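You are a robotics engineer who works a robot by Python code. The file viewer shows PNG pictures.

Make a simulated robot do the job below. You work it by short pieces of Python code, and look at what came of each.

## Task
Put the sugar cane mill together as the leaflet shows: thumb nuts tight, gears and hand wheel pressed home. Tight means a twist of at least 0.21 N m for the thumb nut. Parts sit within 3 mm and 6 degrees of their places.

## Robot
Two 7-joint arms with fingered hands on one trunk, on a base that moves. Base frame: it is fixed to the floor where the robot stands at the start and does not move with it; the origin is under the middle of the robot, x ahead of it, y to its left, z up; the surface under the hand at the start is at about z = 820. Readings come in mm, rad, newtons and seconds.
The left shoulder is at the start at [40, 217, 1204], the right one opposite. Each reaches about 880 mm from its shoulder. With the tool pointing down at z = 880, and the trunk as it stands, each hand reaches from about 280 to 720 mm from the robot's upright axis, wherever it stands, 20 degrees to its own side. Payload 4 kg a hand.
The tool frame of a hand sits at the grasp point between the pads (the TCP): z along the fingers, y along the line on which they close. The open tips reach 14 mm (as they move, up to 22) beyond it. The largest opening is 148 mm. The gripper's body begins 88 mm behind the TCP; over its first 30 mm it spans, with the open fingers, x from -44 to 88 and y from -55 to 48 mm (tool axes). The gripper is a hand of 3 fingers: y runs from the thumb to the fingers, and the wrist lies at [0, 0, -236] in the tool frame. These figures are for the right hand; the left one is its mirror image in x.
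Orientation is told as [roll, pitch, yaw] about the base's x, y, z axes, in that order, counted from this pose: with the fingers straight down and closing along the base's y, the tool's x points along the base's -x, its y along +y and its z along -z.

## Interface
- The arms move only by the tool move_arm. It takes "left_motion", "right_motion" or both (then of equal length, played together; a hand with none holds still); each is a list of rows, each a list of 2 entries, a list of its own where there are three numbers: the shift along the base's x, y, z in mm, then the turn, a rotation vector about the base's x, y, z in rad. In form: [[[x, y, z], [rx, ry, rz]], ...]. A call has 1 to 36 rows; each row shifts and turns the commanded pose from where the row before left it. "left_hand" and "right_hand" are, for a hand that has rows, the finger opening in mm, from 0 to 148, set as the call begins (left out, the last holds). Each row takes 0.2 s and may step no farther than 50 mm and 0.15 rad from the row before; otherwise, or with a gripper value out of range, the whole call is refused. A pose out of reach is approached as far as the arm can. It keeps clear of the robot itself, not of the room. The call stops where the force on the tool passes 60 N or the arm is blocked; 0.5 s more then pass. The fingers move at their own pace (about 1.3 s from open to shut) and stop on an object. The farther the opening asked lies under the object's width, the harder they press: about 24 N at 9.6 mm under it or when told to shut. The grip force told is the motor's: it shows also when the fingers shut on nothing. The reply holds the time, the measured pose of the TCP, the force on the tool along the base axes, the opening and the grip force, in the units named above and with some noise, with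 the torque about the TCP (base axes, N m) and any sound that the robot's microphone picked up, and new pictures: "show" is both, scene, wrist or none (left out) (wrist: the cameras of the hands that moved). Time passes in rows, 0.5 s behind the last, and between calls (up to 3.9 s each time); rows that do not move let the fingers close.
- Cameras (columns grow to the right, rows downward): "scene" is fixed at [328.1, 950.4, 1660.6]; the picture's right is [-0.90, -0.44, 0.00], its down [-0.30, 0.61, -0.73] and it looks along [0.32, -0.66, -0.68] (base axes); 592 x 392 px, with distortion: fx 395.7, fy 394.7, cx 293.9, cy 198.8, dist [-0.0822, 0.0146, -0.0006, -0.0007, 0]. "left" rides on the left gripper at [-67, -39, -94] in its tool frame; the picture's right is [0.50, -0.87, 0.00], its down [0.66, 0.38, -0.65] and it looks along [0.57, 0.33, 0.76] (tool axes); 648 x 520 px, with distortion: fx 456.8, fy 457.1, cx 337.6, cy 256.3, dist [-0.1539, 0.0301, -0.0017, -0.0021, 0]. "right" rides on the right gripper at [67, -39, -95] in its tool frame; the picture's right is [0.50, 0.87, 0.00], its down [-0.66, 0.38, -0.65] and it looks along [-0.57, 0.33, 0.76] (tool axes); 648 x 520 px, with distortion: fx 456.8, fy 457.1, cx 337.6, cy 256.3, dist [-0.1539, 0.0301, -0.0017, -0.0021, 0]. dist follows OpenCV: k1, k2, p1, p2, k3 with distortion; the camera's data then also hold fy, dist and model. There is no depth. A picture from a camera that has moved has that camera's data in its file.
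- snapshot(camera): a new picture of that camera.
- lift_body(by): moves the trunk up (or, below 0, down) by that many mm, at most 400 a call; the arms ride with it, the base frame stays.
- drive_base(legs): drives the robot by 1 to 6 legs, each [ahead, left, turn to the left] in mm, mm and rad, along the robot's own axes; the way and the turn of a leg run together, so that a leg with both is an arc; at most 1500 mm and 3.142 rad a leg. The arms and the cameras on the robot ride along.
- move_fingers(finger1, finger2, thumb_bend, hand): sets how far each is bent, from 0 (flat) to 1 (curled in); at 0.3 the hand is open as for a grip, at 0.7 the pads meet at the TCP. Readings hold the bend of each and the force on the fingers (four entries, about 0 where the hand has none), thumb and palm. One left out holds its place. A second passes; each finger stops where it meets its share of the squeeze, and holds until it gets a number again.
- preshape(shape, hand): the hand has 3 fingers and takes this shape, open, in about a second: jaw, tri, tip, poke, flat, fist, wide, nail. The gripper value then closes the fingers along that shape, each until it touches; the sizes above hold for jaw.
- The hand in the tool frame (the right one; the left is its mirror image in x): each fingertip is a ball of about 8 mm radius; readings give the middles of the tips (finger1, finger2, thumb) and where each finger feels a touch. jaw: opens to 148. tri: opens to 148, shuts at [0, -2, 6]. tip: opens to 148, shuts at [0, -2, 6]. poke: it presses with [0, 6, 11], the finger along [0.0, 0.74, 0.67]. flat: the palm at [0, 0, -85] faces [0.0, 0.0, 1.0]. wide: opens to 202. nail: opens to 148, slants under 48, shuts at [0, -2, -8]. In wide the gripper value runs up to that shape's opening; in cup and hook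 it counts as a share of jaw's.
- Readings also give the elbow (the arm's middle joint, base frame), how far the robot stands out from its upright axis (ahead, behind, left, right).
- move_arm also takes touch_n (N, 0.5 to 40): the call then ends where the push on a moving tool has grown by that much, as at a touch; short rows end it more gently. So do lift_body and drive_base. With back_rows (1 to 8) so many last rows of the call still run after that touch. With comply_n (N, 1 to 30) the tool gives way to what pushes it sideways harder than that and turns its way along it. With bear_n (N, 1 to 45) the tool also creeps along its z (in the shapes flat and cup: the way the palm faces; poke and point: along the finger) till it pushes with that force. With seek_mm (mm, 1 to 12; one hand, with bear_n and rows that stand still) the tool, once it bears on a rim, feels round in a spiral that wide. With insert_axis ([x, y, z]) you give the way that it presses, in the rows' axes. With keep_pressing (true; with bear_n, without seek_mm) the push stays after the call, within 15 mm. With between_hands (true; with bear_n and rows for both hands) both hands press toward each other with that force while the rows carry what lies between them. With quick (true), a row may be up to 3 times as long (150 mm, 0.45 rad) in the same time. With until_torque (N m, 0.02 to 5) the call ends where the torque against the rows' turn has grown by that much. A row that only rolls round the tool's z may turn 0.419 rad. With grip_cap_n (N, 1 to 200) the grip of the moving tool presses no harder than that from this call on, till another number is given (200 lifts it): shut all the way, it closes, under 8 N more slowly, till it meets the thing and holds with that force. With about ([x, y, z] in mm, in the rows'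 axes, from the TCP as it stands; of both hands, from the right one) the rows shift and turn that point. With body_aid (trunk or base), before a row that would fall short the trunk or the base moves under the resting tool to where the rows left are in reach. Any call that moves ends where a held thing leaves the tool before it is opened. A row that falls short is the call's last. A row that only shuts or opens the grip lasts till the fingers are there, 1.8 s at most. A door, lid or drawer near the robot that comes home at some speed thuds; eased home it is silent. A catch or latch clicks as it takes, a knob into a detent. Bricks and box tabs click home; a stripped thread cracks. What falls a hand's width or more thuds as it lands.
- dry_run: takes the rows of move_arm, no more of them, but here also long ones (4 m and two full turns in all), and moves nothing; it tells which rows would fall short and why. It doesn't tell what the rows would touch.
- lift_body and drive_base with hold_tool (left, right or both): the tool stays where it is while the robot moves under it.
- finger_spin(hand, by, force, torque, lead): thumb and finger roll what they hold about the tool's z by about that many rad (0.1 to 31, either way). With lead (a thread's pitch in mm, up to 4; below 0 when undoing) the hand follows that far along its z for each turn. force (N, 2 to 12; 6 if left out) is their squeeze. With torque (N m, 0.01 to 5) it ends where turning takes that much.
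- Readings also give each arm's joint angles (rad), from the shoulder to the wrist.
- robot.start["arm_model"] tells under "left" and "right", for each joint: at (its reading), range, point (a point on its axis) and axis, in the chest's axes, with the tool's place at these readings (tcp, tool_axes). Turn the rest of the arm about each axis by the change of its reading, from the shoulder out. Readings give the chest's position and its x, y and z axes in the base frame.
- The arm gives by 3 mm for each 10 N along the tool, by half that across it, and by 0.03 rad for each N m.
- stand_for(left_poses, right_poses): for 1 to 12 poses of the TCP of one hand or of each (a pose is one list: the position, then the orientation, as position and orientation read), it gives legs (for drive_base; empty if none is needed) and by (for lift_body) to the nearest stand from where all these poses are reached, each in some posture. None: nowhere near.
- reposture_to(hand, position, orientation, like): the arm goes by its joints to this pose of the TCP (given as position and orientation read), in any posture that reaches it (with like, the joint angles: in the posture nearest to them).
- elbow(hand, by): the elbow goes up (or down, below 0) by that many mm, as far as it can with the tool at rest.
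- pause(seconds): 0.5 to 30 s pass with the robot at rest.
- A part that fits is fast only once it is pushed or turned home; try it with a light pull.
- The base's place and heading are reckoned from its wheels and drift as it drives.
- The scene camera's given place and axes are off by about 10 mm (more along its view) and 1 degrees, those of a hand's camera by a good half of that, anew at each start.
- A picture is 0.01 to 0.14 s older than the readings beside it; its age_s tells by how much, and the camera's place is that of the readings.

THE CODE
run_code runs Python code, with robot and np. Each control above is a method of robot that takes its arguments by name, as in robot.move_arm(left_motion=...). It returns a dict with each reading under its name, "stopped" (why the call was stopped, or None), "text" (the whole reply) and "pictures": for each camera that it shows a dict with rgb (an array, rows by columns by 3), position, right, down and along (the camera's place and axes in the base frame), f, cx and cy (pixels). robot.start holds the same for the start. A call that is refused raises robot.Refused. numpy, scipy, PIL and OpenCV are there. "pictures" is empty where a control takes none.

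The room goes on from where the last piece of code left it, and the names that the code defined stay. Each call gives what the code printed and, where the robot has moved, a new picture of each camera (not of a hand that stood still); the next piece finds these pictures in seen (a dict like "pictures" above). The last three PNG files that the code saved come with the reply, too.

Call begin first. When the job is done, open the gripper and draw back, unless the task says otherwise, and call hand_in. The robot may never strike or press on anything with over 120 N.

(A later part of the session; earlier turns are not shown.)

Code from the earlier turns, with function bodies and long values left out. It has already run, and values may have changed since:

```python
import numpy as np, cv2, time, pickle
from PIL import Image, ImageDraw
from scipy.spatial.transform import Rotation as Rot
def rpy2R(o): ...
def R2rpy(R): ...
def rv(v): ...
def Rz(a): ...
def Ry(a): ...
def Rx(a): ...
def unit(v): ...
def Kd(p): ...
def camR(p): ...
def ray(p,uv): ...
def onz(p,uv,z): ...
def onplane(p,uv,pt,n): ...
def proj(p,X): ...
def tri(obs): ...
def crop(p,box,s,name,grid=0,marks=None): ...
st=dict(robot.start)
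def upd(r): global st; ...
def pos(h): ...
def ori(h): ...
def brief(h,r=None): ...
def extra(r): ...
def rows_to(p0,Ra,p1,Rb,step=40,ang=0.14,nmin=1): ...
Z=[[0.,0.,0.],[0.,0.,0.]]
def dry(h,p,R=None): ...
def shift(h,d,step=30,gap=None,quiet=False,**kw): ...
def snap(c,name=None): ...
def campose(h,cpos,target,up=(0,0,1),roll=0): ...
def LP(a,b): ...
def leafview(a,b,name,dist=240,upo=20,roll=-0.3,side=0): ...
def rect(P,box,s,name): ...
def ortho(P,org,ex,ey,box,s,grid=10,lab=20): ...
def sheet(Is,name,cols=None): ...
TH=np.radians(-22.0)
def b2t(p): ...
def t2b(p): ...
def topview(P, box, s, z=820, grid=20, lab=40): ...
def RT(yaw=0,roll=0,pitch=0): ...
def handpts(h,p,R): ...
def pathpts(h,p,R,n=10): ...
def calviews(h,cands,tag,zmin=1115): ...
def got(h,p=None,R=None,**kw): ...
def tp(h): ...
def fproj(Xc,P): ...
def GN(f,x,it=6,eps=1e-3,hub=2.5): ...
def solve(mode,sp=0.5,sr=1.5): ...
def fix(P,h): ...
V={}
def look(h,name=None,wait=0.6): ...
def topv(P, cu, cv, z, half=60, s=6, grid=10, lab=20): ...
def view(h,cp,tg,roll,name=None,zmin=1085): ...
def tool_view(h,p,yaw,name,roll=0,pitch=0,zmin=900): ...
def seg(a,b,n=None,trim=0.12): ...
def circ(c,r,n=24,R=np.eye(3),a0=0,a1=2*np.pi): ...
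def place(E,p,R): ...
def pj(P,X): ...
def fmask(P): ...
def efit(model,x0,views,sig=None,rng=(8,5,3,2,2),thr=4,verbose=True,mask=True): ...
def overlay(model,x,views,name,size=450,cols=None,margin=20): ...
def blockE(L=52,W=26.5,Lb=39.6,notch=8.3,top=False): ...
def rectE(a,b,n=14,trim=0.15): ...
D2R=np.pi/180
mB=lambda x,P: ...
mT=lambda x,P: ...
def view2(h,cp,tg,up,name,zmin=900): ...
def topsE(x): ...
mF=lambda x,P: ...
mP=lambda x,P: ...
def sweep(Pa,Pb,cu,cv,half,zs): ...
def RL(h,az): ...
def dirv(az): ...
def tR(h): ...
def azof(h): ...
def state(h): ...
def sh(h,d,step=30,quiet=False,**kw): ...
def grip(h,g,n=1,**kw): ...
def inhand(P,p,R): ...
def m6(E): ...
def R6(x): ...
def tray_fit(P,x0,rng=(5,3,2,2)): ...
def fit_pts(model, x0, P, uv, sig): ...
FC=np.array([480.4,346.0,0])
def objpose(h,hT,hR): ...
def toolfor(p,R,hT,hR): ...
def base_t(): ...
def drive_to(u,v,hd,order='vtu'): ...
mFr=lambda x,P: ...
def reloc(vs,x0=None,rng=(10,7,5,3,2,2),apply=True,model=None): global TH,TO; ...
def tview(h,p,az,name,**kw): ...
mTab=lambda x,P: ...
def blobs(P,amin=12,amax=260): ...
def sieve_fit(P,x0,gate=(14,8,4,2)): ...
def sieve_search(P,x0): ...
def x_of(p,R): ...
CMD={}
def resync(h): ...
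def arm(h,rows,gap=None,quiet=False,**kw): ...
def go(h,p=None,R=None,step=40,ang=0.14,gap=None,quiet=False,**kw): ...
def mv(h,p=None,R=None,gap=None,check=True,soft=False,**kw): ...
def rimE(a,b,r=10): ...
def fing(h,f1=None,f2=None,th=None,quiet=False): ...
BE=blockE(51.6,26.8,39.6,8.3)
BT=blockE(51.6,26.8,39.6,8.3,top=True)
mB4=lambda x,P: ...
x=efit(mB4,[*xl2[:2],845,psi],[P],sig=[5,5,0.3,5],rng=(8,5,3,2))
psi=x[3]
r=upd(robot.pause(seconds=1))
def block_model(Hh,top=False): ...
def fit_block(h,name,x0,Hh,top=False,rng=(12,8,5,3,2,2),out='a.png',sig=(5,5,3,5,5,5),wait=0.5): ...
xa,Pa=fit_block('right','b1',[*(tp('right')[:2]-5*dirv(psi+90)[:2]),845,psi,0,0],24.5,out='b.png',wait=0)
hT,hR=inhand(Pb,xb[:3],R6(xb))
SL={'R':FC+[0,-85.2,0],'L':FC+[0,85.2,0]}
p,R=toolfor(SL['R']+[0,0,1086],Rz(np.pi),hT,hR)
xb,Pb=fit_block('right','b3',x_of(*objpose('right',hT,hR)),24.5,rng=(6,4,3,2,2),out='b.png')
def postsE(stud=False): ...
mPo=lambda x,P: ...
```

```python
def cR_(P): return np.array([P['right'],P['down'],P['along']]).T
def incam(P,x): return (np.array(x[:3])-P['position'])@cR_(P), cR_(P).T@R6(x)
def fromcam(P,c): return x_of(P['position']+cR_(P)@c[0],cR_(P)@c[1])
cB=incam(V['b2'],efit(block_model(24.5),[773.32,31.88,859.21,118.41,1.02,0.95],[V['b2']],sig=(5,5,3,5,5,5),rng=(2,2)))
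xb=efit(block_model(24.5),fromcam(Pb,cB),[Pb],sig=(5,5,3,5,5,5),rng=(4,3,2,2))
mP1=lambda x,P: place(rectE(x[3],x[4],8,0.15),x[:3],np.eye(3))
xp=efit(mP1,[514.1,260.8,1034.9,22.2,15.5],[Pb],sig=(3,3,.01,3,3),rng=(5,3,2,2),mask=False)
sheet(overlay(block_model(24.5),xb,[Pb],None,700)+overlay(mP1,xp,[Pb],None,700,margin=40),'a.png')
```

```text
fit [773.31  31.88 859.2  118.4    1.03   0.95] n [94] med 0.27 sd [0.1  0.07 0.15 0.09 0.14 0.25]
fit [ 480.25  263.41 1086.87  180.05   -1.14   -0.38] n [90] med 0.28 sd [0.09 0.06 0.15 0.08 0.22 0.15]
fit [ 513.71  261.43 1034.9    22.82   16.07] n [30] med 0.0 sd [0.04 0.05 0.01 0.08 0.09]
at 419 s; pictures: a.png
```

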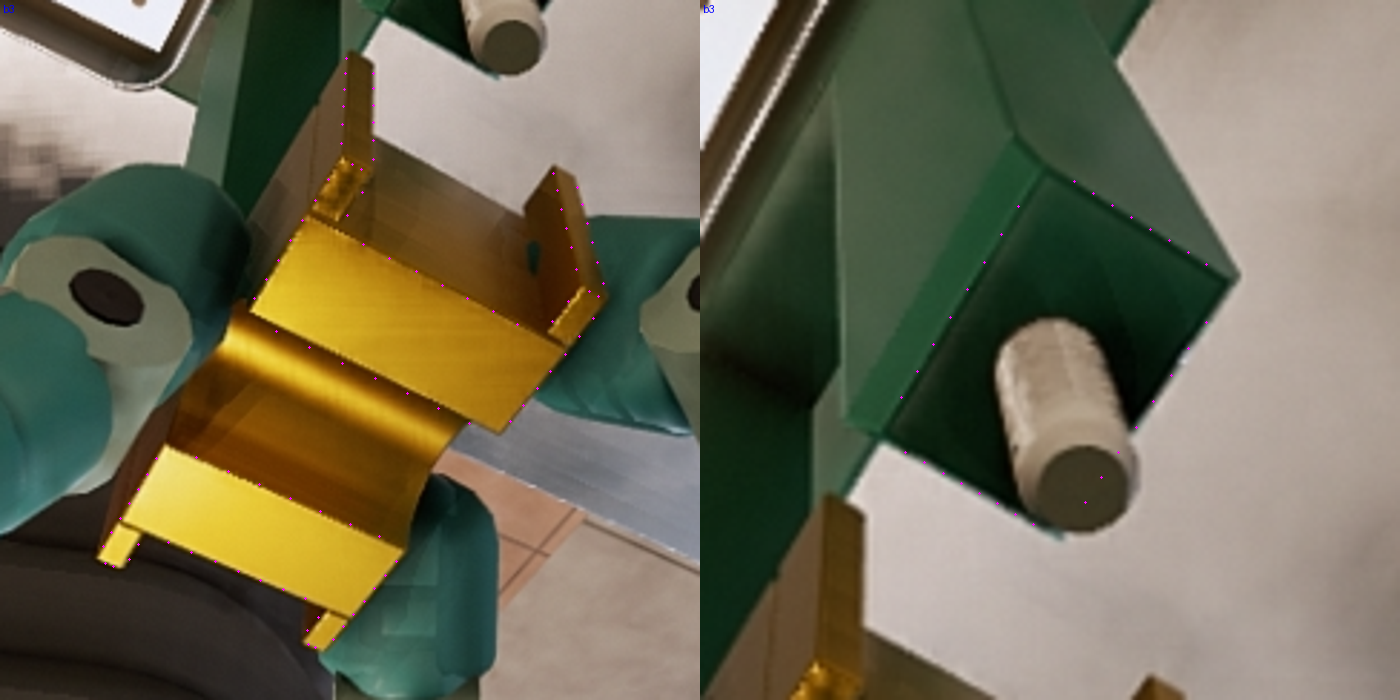

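```python
postE=rectE(22.8,16.0,8,0.15)
mP3=lambda x,P: place(postE,x[:3],np.eye(3))
def near_post(P,side):
    su=1 if P['position'][0]>FC[0] else -1; c=SL[side]+[su*33.6,0,1034.9]
    x=efit(mP3,c,[P],sig=(2,2,.3),rng=(6,4,3,2,2),mask=False); return x,x-c
def measure(h,name,cB,Hh,side,top=False,wait=0.3):
    P=look(h,name,wait); m=block_model(Hh,top)
    xb=efit(m,fromcam(P,cB),[P],sig=(5,5,3,5,5,5),rng=(6,4,3,2,2))
    xp,off=near_post(P,side)
    sheet(overlay(m,xb,[P],None,600)+overlay(mP3,xp,[P],None,600,margin=40),'a.png')
    bot=xb[:3]-Hh*R6(xb)[:,2]-off
    print('bottom rel slot',(bot-SL[side]).round(2),'yaw',round((xb[3]+90)%180-90,2),'tilt',xb[4:].round(2),'cam off',off.round(2))
    return P,xb,off
def correct(h,P,xb,target,yaw=None,**kw):
    # move so that the object (pose xb in picture P) comes to target, level; uses the commanded pose
    yaw=np.round(xb[3]/180)*180 if yaw is None else yaw
    dR=Rz(yaw*D2R)@R6(xb).T
    pm=P['tp']; pn=np.array(target)+dR@(pm-xb[:3])
    pc,Rc=CMD[h]; k=kw.pop('k',0.6)
    # the measured error is partly the arm's scatter (will not repeat), partly a true offset
    d=pn-pm; base=pm+(b2t(pc)-pm)*k
    return mv(h,base+d,Rz(TH)@dR@Rz(TH).T@(rv((1-k)*Rot.from_matrix(ori(h)@Rc.T).as_rotvec())@Rc),**kw)
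off=np.array([-0.3,0.6,0])
correct('right',Pb,xb,SL['R']+off+[0,0,1039+24.5],step=6); state('right')
Pb,xb,off=measure('right','b4',cB,24.5,'R')
```

```text
r T [ 479.7  254.6 1058.6] az -150.3 z [ 0.02   0.024 -1.   ] F [-0.3 -0.  -3.5] M [-0.01 -0.01 -0.02] gap 25.2 grip 19.4 ff [10.0, 9.5, 0.1, 0.0, 19.4, 0.0] r [20.5 20.4 24.8] q [ 2.02  0.6  -1.8   2.17 -1.77  1.65 -0.2 ] elb [ 521.  -24. 1333.]
Traceback (most recent call last):
  File "code64", line 26, in <module>
    Pb,xb,off=measure('right','b4',cB,24.5,'R')
              ~~~~~~~^^^^^^^^^^^^^^^^^^^^^^^^^^
  File "code64", line 8, in measure
    P=look(h,name,wait); m=block_model(Hh,top)
  File "code20", line 17, in look
    if wait: upd(robot.pause(seconds=wait))
                 ~~~~~~~~~~~^^^^^^^^^^^^^^
Refused: 0.3 is not a number from 0.5 to 30
at 421 s; pictures: scene, right
```

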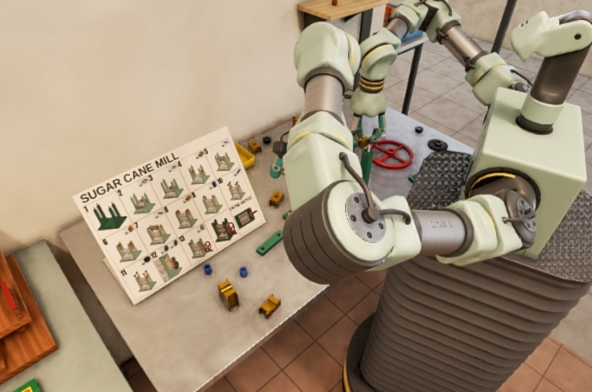

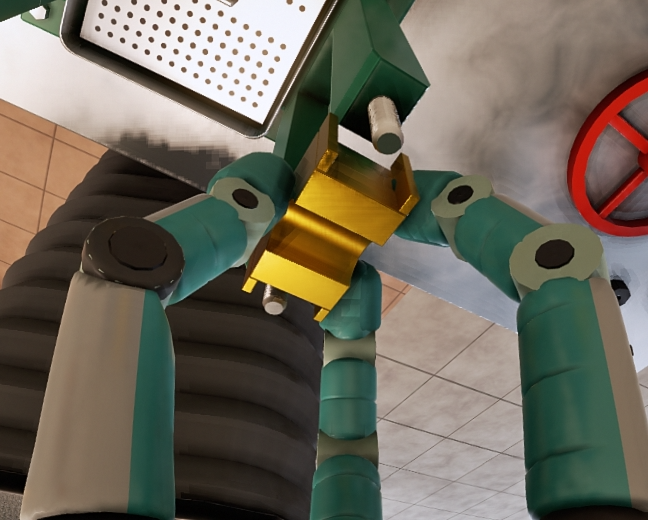

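```python
Pb,xb,off=measure('right','b4',cB,24.5,'R',wait=0.5)
```

```text
fit [ 481.07  260.87 1063.77  179.9    -0.43    0.21] n [94] med 0.27 sd [0.09 0.06 0.15 0.08 0.23 0.16]
fit [ 514.64  261.22 1034.72] n [29] med 0.02 sd [0.07 0.07 0.23]
bottom rel slot [  -0.06   -0.53 1039.45] yaw -0.1 tilt [-0.43  0.21] cam off [ 0.64  0.42 -0.18]
at 421 s; pictures: scene, a.png
```

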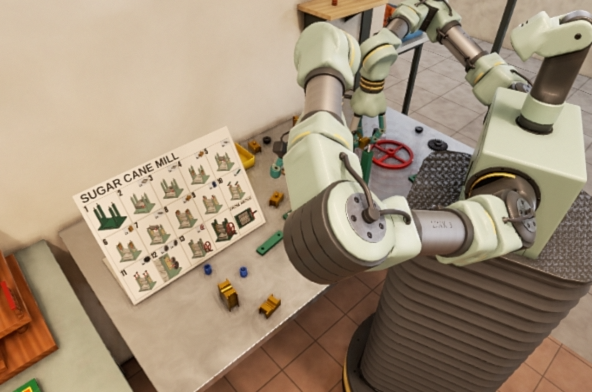

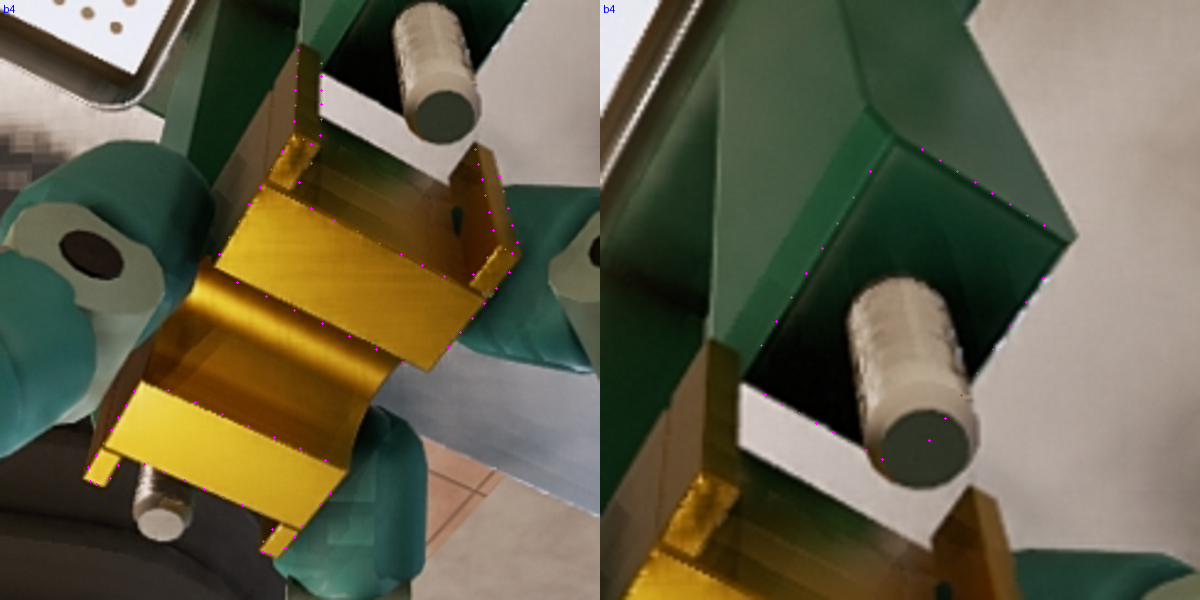

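```python
r=sh('right',[0,0.3,-22],step=2,touch_n=6)
if not r['stopped']: r=sh('right',[0,0,-52],step=3,touch_n=8)
```

```text
r T [ 479.4  256.5 1037. ] az -150.4 z [ 0.023  0.024 -0.999] F [ 0.2 -0.1 -2.5] M [ 0.01  0.06 -0.03] gap 25.2 grip 19.7 ff [10.1, 9.4, 0.1, 0.0, 19.6, 0.0] r [20.5 20.4 24.8] q [ 1.98  0.6  -1.82  2.19 -1.82  1.62 -0.16] elb [ 525.  -19. 1321.]
    {'right_touch': [[16.4, 7.7, 7.0], [-15.7, 8.0, 6.4], [-0.3, -18.2, 9.9]], 'stops so far': 1}
r T [480.  254.4 985.1] az -150.4 z [ 0.023  0.024 -0.999] F [-0.9 -0.  -0.8] M [-0.01 -0.01  0.04] gap 25.1 grip 19.5 ff [10.1, 9.5, 0.0, 0.0, 19.7, 0.0] r [20.5 20.4 24.8] q [ 1.87  0.59 -1.87  2.22 -1.94  1.55 -0.09] elb [ 535.  -19. 1286.]
    {'right_touch': [[15.9, 8.3, 6.5], [-15.9, 7.8, 5.7], [-0.4, -18.7, 10.3]], 'stops so far': 1}
at 428 s; pictures: scene, right
```

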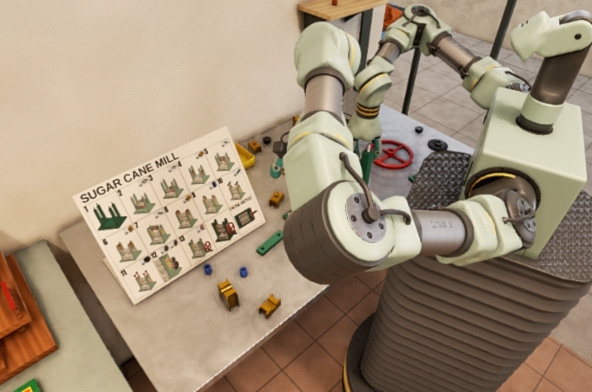

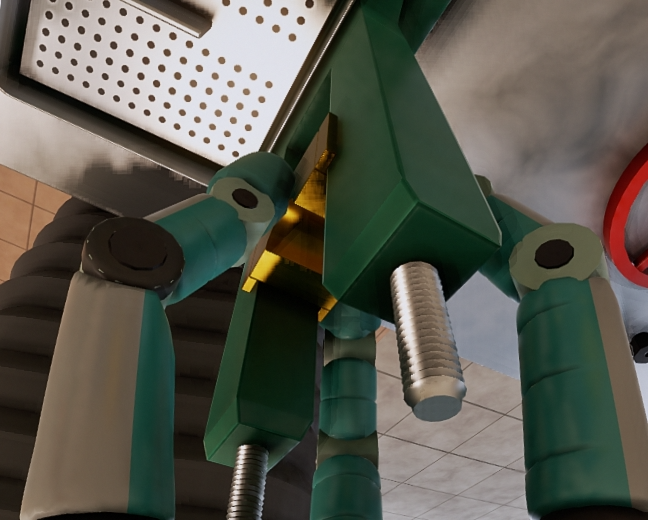

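```python
r=sh('right',[0,0.5,-10],step=2,touch_n=5)
for b in(0.64,0.62,0.60,0.57):
    r=fing('right',th=b); print([l for l in r['text'].split('\n') if 'sound' in l or 'heard' in l], r['stopped'])
    if st['right_finger forces'][4]<0.5: break
```

```text
r T [480.9 256.1 973.9] az -150.4 z [ 0.023  0.024 -0.999] F [ 0.3 -0.1 -3.2] M [-0.    0.03  0.  ] gap 25.2 grip 19.8 ff [10.1, 9.6, 0.1, 0.1, 19.7, 0.0] r [20.5 20.4 24.8] q [ 1.85  0.59 -1.88  2.22 -1.96  1.54 -0.07] elb [ 538.  -15. 1283.]
    {'right_touch': [[16.0, 8.1, 6.6], [-15.2, 8.6, 6.0], [-0.2, -19.2, 10.1]], 'stops so far': 1}
r T [479.2 256.8 974.7] az -150.2 z [ 0.023  0.024 -0.999] F [ 0.  -0.6  0.3] M [-0.01 -0.01  0.03] gap 24.1 grip 0.0 ff [0.0, 0.0, 0.0, 0.0, 0.1, 0.0] r [22.  22.4 20.2] q [ 1.85  0.58 -1.88  2.22 -1.96  1.54 -0.07] elb [ 536.  -12. 1281.]
   bend [0.63, 0.62, 0.66] tips [[13.9, 17.0, 8.5], [-15.9, 15.8, 5.8], [-0.6, -20.2, 9.7]] None
[] None
at 431 s; pictures: scene, right
```

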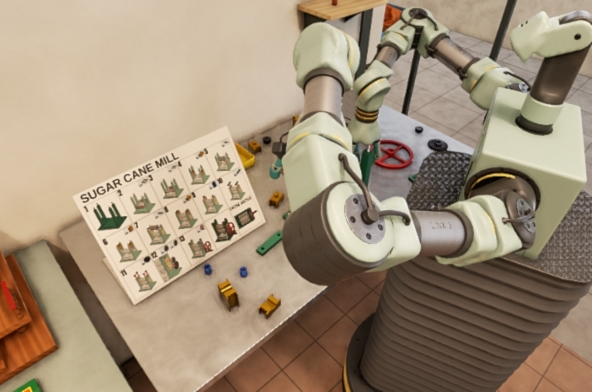

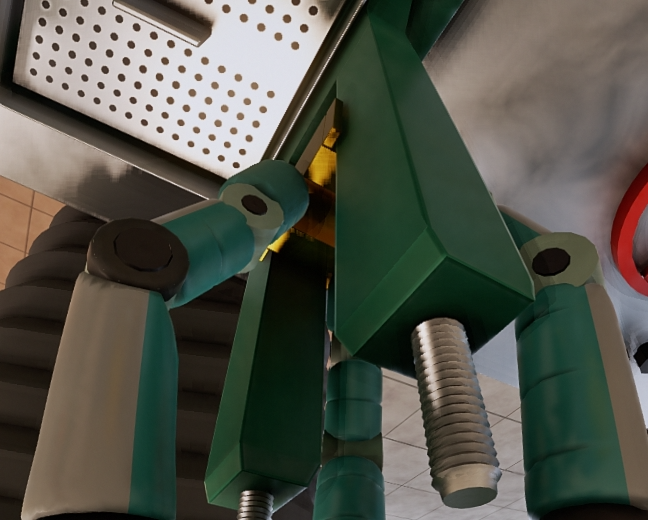

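```python
P=look('right','b5'); state('right'); print(st['right_fingertips'])
m=block_model(24.5)
Is=[]
for z in(923.5,950,975):
    I=crop(P,(200,50,440,330),2.5,None); D=ImageDraw.Draw(I)
    for a in pj(P,m([*SL['R'][:2],z,0,0,0],P)[:,:3]):
        X,Y=(a[0]-200+.5)*2.5,(a[1]-50+.5)*2.5; D.ellipse([X-1,Y-1,X+1,Y+1],fill=(255,0,255))
    Is.append(I)
sheet(Is,'a.png')
```

```text
r T [479.  255.5 975.1] az -150.3 z [ 0.023  0.026 -0.999] F [ 1.  -0.8 -0.3] M [-0.01 -0.    0.02] gap 25.6 grip 0.9 ff [0.1, 1.4, 0.0, 0.0, 0.0, 0.0] r [23.9 19.6 22.8] q [ 1.85  0.59 -1.88  2.22 -1.96  1.54 -0.07] elb [ 537.  -16. 1282.]
[[20.8, 11.8, 5.1], [-16.8, 10.1, 6.0], [0.0, -22.8, 8.4]]
at 432 s; pictures: scene, right, a.png
```

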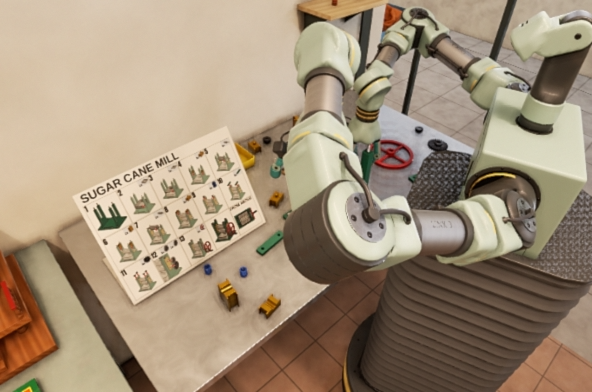

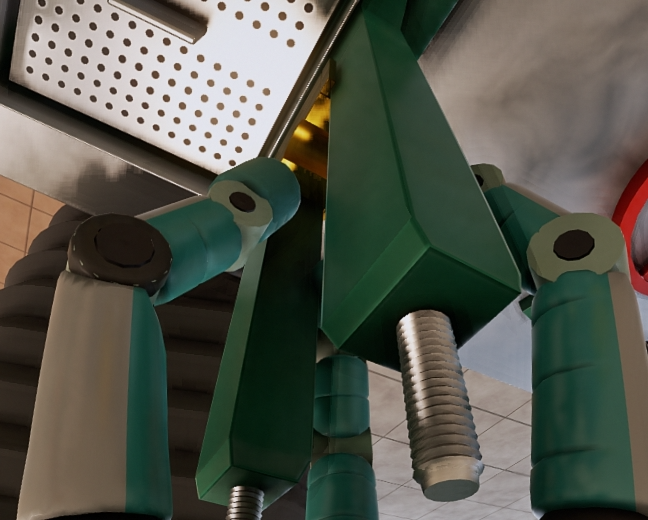

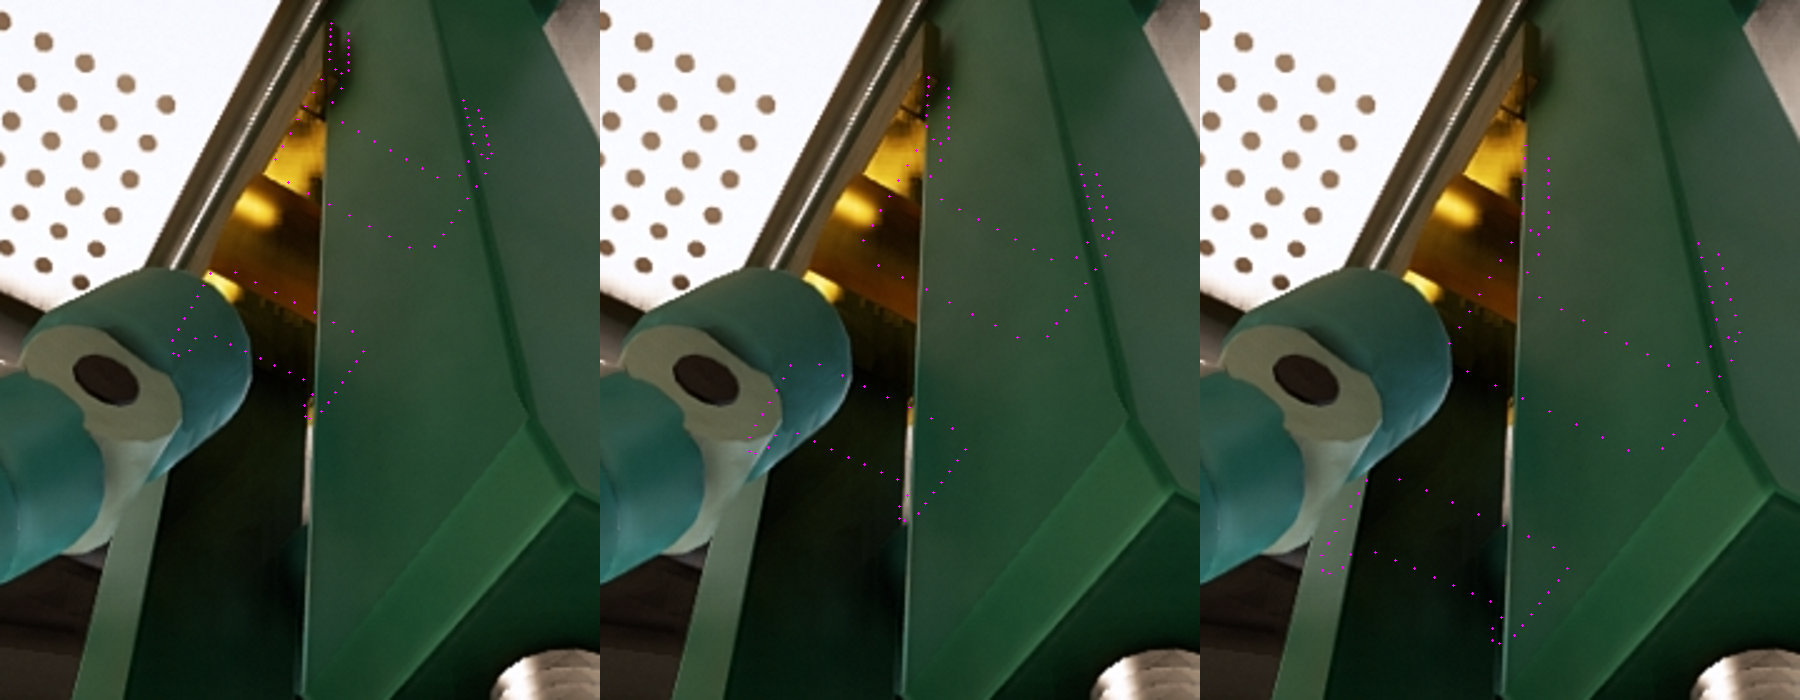

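```python
fing('right',0.56,0.56,0.56)
r=sh('right',[0,0,110],step=8,touch_n=6)
mv('right',[470,60,1120],RL('right',150),gap=100)
xl1=np.array([360.2,692.1,845,-80.5]); psi=xl1[3]+180
mv('left',[370,690,1100],RT(psi*D2R),gap=60)
fing('left',0.64,0.64,0.48)
p=np.r_[xl1[:2],0]+15*dirv(psi+90)
mv('left',p+[0,0,960],step=35)
mv('left',p+[0,0,890],step=20); state('left')
P=look('left','b6'); x=efit(mB4,[*xl1[:2],844.7,psi],[P],sig=[5,5,0.3,5],rng=(14,8,5,3,2)); overlay(mB4,x,[P],'a.png',700,margin=60);
```

```text
r T [479.1 254.6 973.3] az -150.3 z [ 0.023  0.026 -0.999] F [-0.8 -0.2  0.4] M [-0.01 -0.   -0.02] gap 44.2 grip 0.0 ff [0.0, 0.0, 0.0, 0.1, 0.0, 0.0] r [34.7 34.7 33.8] q [ 1.85  0.59 -1.88  2.22 -1.96  1.54 -0.07] elb [ 539.  -17. 1282.]
   bend [0.56, 0.56, 0.56] tips [[30.0, 17.4, 6.1], [-30.2, 17.1, 5.5], [-0.2, -33.8, 6.6]] None
r T [ 478.9  254.8 1084.8] az -150.4 z [ 0.023  0.026 -0.999] F [-0.3 -0.7  0.2] M [ 0.01  0.04 -0.02] gap 44.2 grip 0.1 ff [0.1, 0.1, 0.1, 0.0, 0.1, 0.0] r [34.7 34.7 33.8] q [ 2.08  0.6  -1.78  2.14 -1.72  1.69 -0.25] elb [ 516.  -29. 1351.]
    {'stops so far': 1}
l T [ 371.5  686.5 1101.9] az -110.2 z [ 0.002  0.001 -1.   ] F [ 0.2  0.4 -0.2] M [-0.    0.01 -0.02] gap 46.1 grip 0.1 ff [0.0, 0.1, 0.0, 0.0, 0.1, 0.1] r [20.6 20.7 47.6] q [ 2.1   1.02 -1.83  1.9  -1.95  2.05 -0.01] elb [ 114.  796. 1302.]
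   bend [0.63, 0.63, 0.48] tips [[-18.2, 9.7, 5.8], [18.4, 9.5, 5.6], [-0.2, -47.6, 6.3]] None
l T [342.9 689.  890.8] az -110.2 z [-0.     0.001 -1.   ] F [-0.5  0.5 -0.3] M [-0.01  0.04 -0.02] gap 45.3 grip 0.1 ff [0.0, 0.0, 0.0, 0.1, 0.0, 0.0] r [19.6 17.7 47.6] q [ 1.62  1.12 -1.89  2.05 -2.14  1.57  0.3 ] elb [ 100.  817. 1203.]
fit [357.86 690.4  844.44 100.02] n [70] med 0.26 sd [0.05 0.11 0.19 0.11]
at 448 s; pictures: scene, right, left, a.png
```

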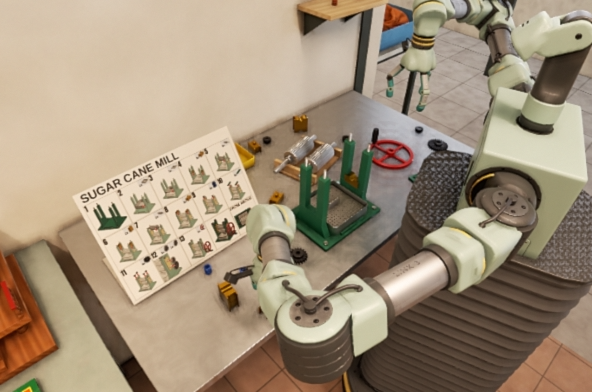

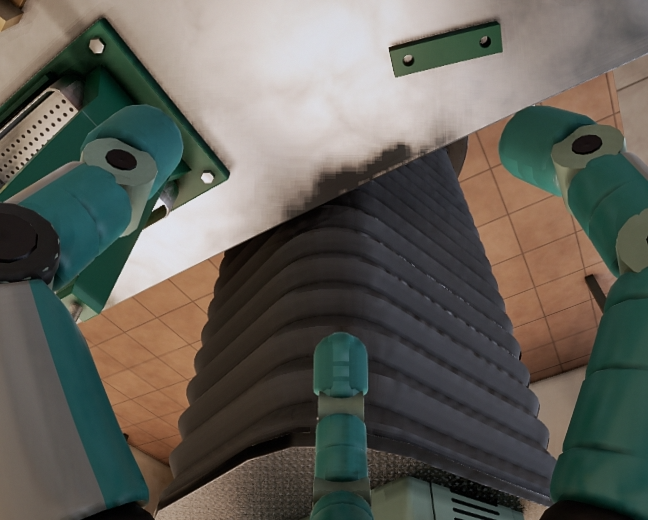

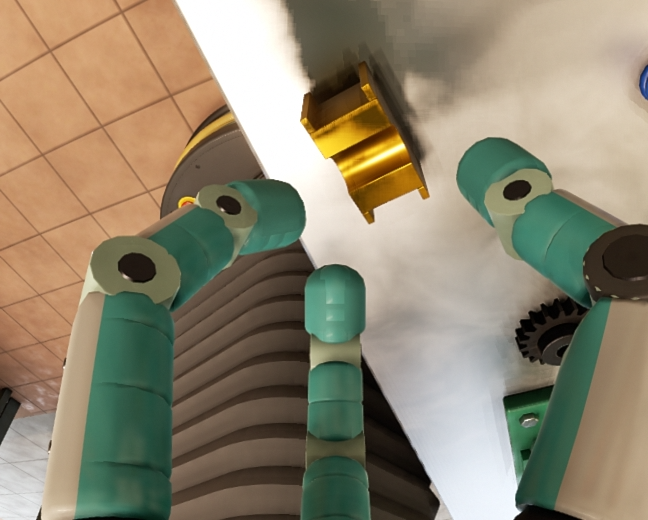

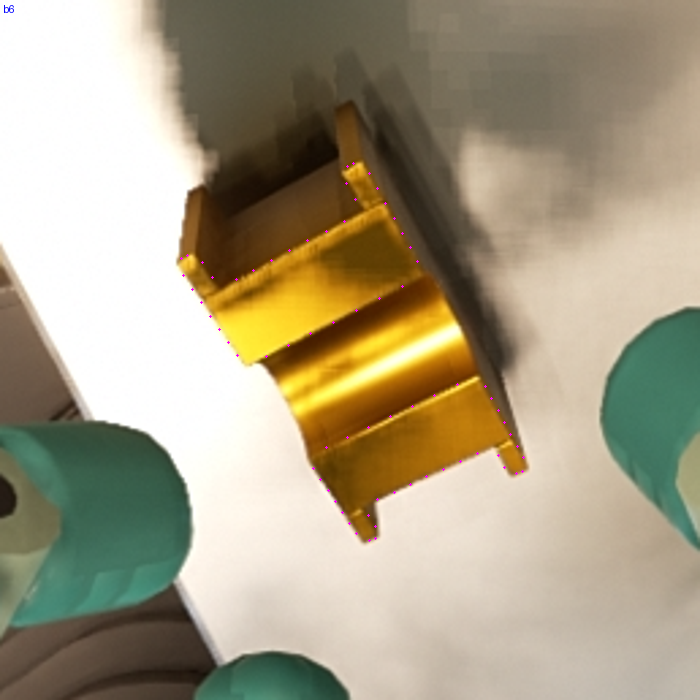

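```python
def pick_block(h,x,Hh,zg,name,top=False):
    psi=x[3]; p=np.r_[x[:2],0]+15.5*dirv(psi+90)
    mv(h,p+[0,0,zg+17],RT(psi*D2R),step=15)
    r=mv(h,p+[0,0,zg],step=3,touch_n=3,soft=True); state(h)
    if r['stopped']: raise RuntimeError('touch')
    sh(h,-2.5*dirv(psi+90),step=1.5,quiet=True)
    fing(h,th=0.72)
    upd(robot.pause(seconds=0.5))
    if st[h+'_finger forces'][4]<8: raise RuntimeError('no grip')
    tips=np.array(st[h+'_fingertips']); yc=((tips[0,1]+tips[1,1])/2+tips[2,1])/2
    d=(np.r_[x[:2],0]-tp(h))@dirv(psi)
    xa,Pa=fit_block(h,name+'a',[*(tp(h)+yc*dirv(psi+90)+d*dirv(psi))[:2],x[2],psi,0,0],Hh,top,out='b.png',wait=0,sig=(5,5,1,5,1,1))
    sh(h,[0,0,15],step=4,quiet=True)
    P=look(h,name+'b',0.5); m=block_model(Hh,top)
    xb=efit(m,fromcam(P,incam(Pa,xa)),[P],sig=(5,5,3,5,5,5),rng=(12,8,5,3,2,2)); overlay(m,xb,[P],'a.png',700,margin=40); state(h); print(st[h+'_fingertips'])
    return xb,P
xb,Pb=pick_block('left',x,24.5,838.5,'b7')
```

```text
l T [344.2 688.5 838.6] az -110.3 z [ 0.001  0.002 -1.   ] F [-0.  -0.4  0.3] M [ 0.02 -0.    0.  ] gap 45.3 grip 0.1 ff [0.1, 0.0, 0.0, 0.0, 0.0, 0.0] r [19.6 17.7 47.6] q [ 1.49  1.09 -1.9   2.   -2.2   1.45  0.36] elb [ 109.  809. 1178.]
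l T [347.1 688.4 839.8] az -110.3 z [ 0.006  0.003 -1.   ] F [1.2 0.6 2.7] M [ 0.06 -0.13  0.02] gap 29.8 grip 2.9 ff [0.4, 0.4, 0.0, 0.0, 4.3, 0.0] r [19.  18.7 32.4] q [ 1.49  1.08 -1.9   2.   -2.2   1.45  0.36] elb [ 110.  807. 1177.]
   bend [0.64, 0.64, 0.63] tips [[-16.1, 10.1, 6.1], [16.0, 9.7, 6.5], [-0.3, -32.4, 11.0]] [None, [15.0, 1.4, 5.7], [-1.1, -32.4, 17.2]]
Traceback (most recent call last):
  File "code70", line 18, in <module>
    xb,Pb=pick_block('left',x,24.5,838.5,'b7')
          ~~~~~~~~~~^^^^^^^^^^^^^^^^^^^^^^^^^^
  File "code70", line 10, in pick_block
    if st[h+'_finger forces'][4]<8: raise RuntimeError('no grip')
                                    ^^^^^^^^^^^^^^^^^^^^^^^^^^^^^
RuntimeError: no grip
at 454 s; pictures: scene, left
```

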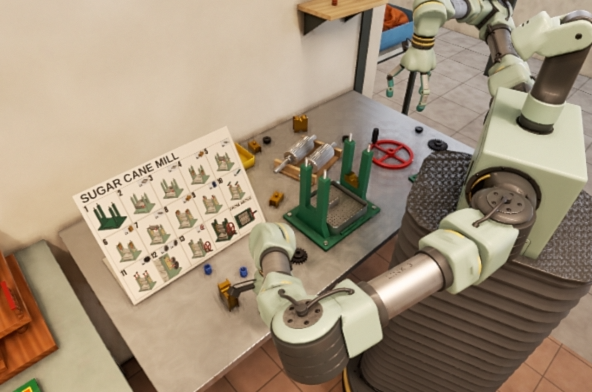

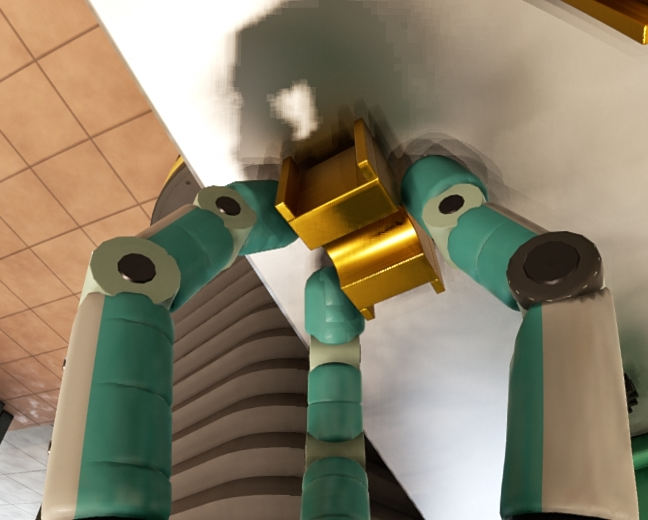

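```python
sh('left',[0,0,2.5],step=1.5)
fing('left',th=0.72); upd(robot.pause(seconds=0.5)); state('left')
```

```text
l T [345.  689.2 839.5] az -110.2 z [ 0.003  0.001 -1.   ] F [-0.4 -0.1  0.4] M [ 0.03 -0.01  0.  ] gap 28.9 grip 1.6 ff [0.8, 0.6, 0.1, 0.1, 2.0, 0.0] r [18.7 18.  31. ] q [ 1.49  1.08 -1.9   2.   -2.2   1.45  0.36] elb [ 112.  809. 1175.]
    {'left_touch': [[-16.2, 2.5, 6.9], [15.6, 1.6, 6.0], [-0.3, -25.3, 11.4]], 'stops so far': 1}
l T [344.9 689.1 839.4] az -110.3 z [-0.     0.002 -1.   ] F [-0.6 -0.  -1.1] M [-0.03  0.02 -0.04] gap 27.8 grip 7.2 ff [3.8, 3.7, 0.1, 0.0, 7.1, 0.1] r [20.7 20.6 27.4] q [ 1.49  1.08 -1.9   2.   -2.2   1.45  0.35] elb [ 112.  809. 1175.]
   bend [0.63, 0.63, 0.64] tips [[-17.5, 11.0, 7.2], [17.0, 11.6, 6.8], [0.3, -27.4, 10.9]] [[-18.0, 4.7, 6.2], [16.8, 4.5, 6.1], [0.4, -21.6, 9.3]]
l T [345.  689.2 839.5] az -110.3 z [-0.     0.002 -1.   ] F [-0.2 -0.4 -0.6] M [-0.03 -0.01 -0.01] gap 27.8 grip 8.1 ff [3.9, 3.7, 0.0, 0.0, 7.2, 0.0] r [20.7 20.6 27.5] q [ 1.49  1.08 -1.9   2.   -2.2   1.45  0.35] elb [ 112.  809. 1175.]
at 456 s; pictures: scene
```

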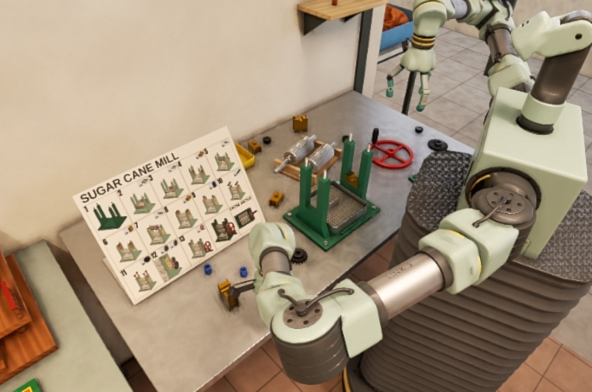

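```python
arm('left',[Z],quiet=True,grip_cap_n=200); state('left')
fing('left',th=0.72); upd(robot.pause(seconds=0.5)); state('left')
```

```text
l T [345.  689.  839.4] az -110.3 z [ 0.002  0.002 -1.   ] F [ 0.1  0.6 -0.5] M [0.04 0.01 0.  ] gap 27.3 grip 10.1 ff [5.7, 4.4, 0.0, 0.0, 9.9, 0.0] r [18.5 19.4 28.8] q [ 1.49  1.08 -1.9   2.   -2.2   1.45  0.36] elb [ 112.  809. 1175.]
l T [344.9 689.1 839.5] az -110.3 z [ 0.002  0.002 -1.   ] F [-0.5  0.7 -0.9] M [-0.01 -0.04  0.  ] gap 26.5 grip 15.6 ff [8.2, 7.2, 0.1, 0.0, 15.3, 0.0] r [21.7 21.3 23.5] q [ 1.49  1.08 -1.9   2.   -2.2   1.45  0.35] elb [ 112.  809. 1175.]
   bend [0.63, 0.63, 0.66] tips [[-16.7, 13.8, 5.5], [16.7, 13.3, 6.5], [-0.2, -23.5, 10.1]] [[-16.5, 7.5, 6.7], [16.5, 7.1, 5.3], [0.2, -20.0, 10.1]]
l T [344.9 689.  839.6] az -110.3 z [ 0.002  0.002 -1.   ] F [ 0.1 -0.5 -0.6] M [0.04 0.02 0.  ] gap 26.5 grip 15.4 ff [8.2, 7.2, 0.0, 0.0, 15.3, 0.1] r [20.4 21.3 25.5] q [ 1.49  1.08 -1.9   2.   -2.2   1.45  0.36] elb [ 112.  809. 1175.]
at 458 s; pictures: scene
```

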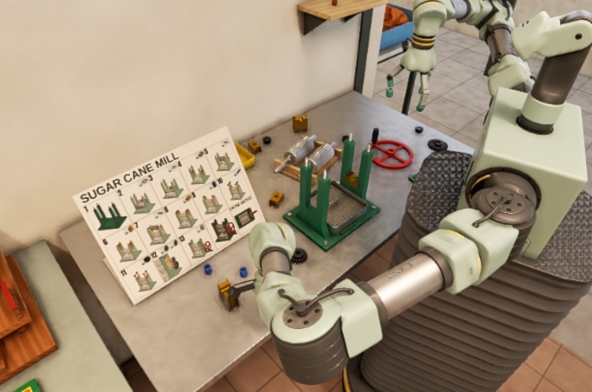

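```python
def lift_measure(h,x,Hh,name,top=False):
    psi=x[3]; tips=np.array(st[h+'_fingertips']); yc=((tips[0,1]+tips[1,1])/2+tips[2,1])/2
    d=(np.r_[x[:2],0]-tp(h))@dirv(psi)
    xa,Pa=fit_block(h,name+'a',[*(tp(h)+yc*dirv(psi+90)+d*dirv(psi))[:2],x[2],psi,0,0],Hh,top,out='b.png',wait=0,sig=(5,5,1,5,1,1))
    sh(h,[0,0,15],step=4,quiet=True)
    P=look(h,name+'b',0.5); m=block_model(Hh,top)
    xb=efit(m,fromcam(P,incam(Pa,xa)),[P],sig=(5,5,3,5,5,5),rng=(12,8,5,3,2,2)); overlay(m,xb,[P],'a.png',700,margin=40); state(h); print(st[h+'_fingertips'])
    return xb,P
def pick_block(h,x,Hh,zg,name,top=False):
    psi=x[3]; p=np.r_[x[:2],0]+15.5*dirv(psi+90)
    mv(h,p+[0,0,zg+17],RT(psi*D2R),step=15)
    r=mv(h,p+[0,0,zg],step=3,touch_n=3,soft=True); state(h)
    if r['stopped']: raise RuntimeError('touch')
    sh(h,-2.5*dirv(psi+90),step=1.5,quiet=True)
    fing(h,th=0.72); upd(robot.pause(seconds=0.5))
    if st[h+'_finger forces'][4]<14: fing(h,th=0.73); upd(robot.pause(seconds=0.5))
    if st[h+'_finger forces'][4]<10: raise RuntimeError('no grip')
    return lift_measure(h,x,Hh,name,top)
xb,Pb=lift_measure('left',x,24.5,'b7')
```

```text
fit [351.32 689.17 843.71 101.52  -0.28   0.72] n [94] med 0.25 sd [0.05 0.12 0.15 0.09 0.16 0.21]
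fit [351.35 689.46 860.07 101.46  -0.15   1.33] n [92] med 0.24 sd [0.05 0.12 0.16 0.08 0.16 0.2 ]
l T [345.8 689.2 856. ] az -110.2 z [ 0.003  0.002 -1.   ] F [ 0.4  0.2 -1.2] M [-0.02  0.   -0.03] gap 26.5 grip 15.1 ff [8.0, 7.1, 0.0, 0.0, 15.3, 0.0] r [20.4 21.3 25.5] q [ 1.53  1.09 -1.89  2.02 -2.19  1.49  0.34] elb [ 111.  808. 1183.]
[[-16.3, 12.3, 5.6], [17.7, 11.9, 5.6], [0.4, -25.5, 9.9]]
at 460 s; pictures: scene, left, b.png, a.png
```

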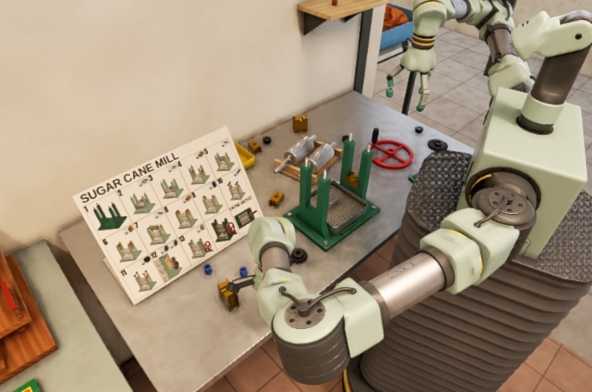

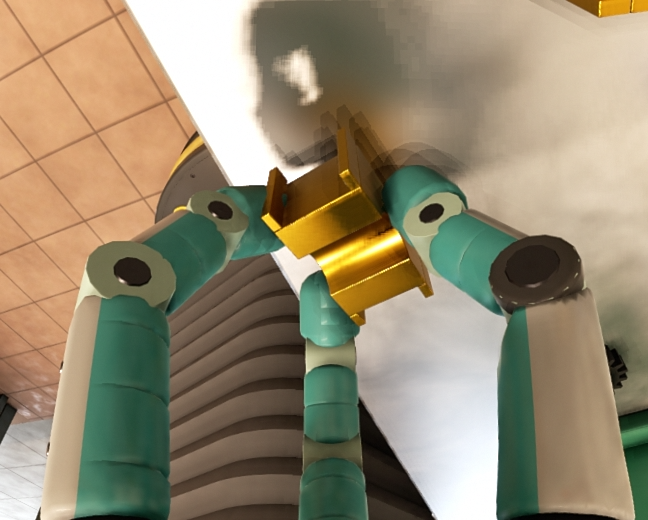

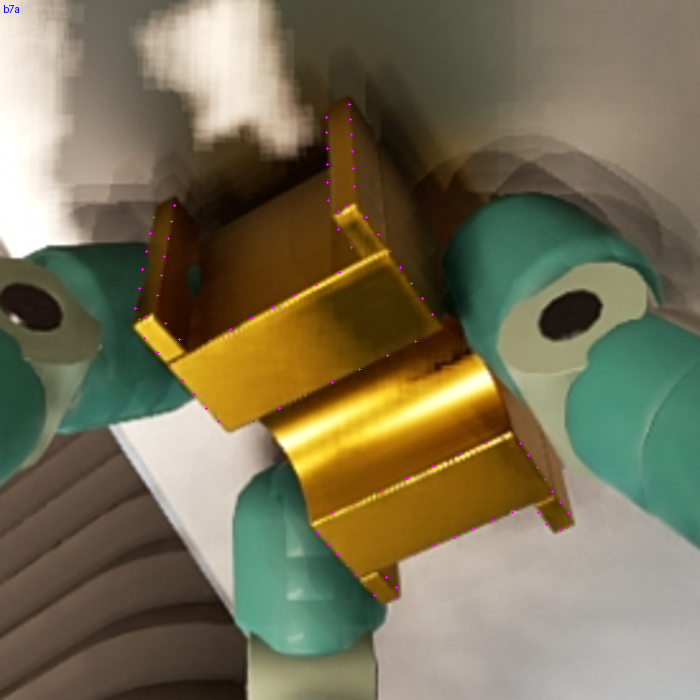

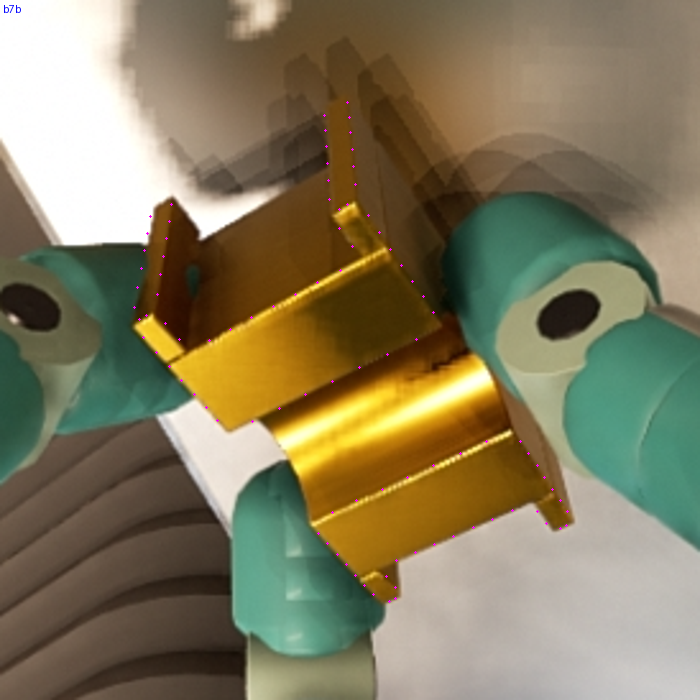

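```python
def over_slot(h,side,xb,Pb,Hh,yaw,name,top=False,via=()):
    global hT,hR,cB
    hT,hR=inhand(Pb,xb[:3],R6(xb)); cB=incam(Pb,xb)
    for q in via: mv(h,q,step=35)
    p,R=toolfor(SL[side]+[0,0,1064+Hh],Rz(yaw*D2R),hT,hR); mv(h,p,R,step=30,ang=0.12); state(h)
    P,x,off=measure(h,name+'c',cB,Hh,side,top,0.5); cB=incam(P,x)
    e=x[:3]-Hh*R6(x)[:,2]-off-SL[side]
    if abs(e[0])>6 or abs(e[1])>6: raise RuntimeError('far off')
    correct(h,P,x,SL[side]+off*[1,1,0]+[0,0,1039+Hh],step=6,touch_n=6); state(h)
    return measure(h,name+'d',cB,Hh,side,top,0.5)
Pb,xb,off=over_slot('left','L',xb,Pb,24.5,0,'b7',via=[(380,660,930),(420,600,1090)])
```

```text
l T [ 483.   435.6 1083.2] az 148.2 z [-0.003 -0.03  -1.   ] F [-0.   0.1 -2.2] M [0.04 0.01 0.  ] gap 26.1 grip 15.5 ff [7.9, 7.0, 0.0, 0.0, 15.0, 0.0] r [20.4 21.3 25.5] q [ 1.97  0.37 -1.72  1.77 -1.75  1.78 -1.15] elb [ 305.  660. 1329.]
fit [ 481.81  429.01 1087.71   -0.4     0.24   -0.6 ] n [95] med 0.27 sd [0.11 0.06 0.16 0.08 0.23 0.15]
fit [ 512.37  432.11 1034.73] n [30] med 0.2 sd [0.09 0.08 0.27]
bottom rel slot [   3.3    -3.   1063.39] yaw -0.4 tilt [ 0.24 -0.6 ] cam off [-1.63  0.91 -0.17]
l T [ 479.2  438.8 1060.2] az 148.6 z [-0.014 -0.031 -0.999] F [ 0.3  0.1 -2. ] M [-0.01 -0.   -0.01] gap 26.1 grip 14.5 ff [8.1, 7.1, 0.0, 0.0, 15.0, 0.1] r [20.4 21.3 25.5] q [ 1.92  0.38 -1.74  1.8  -1.77  1.75 -1.11] elb [ 305.  665. 1318.]
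fit [ 478.14  432.77 1064.21    0.15    0.71    0.35] n [96] med 0.25 sd [0.11 0.06 0.16 0.08 0.23 0.15]
fit [ 512.4   432.13 1034.46] n [30] med 0.25 sd [0.09 0.08 0.26]
bottom rel slot [  -0.81    0.94 1040.15] yaw 0.15 tilt [0.71 0.35] cam off [-1.6   0.93 -0.44]
at 470 s; pictures: scene, left, a.png
```

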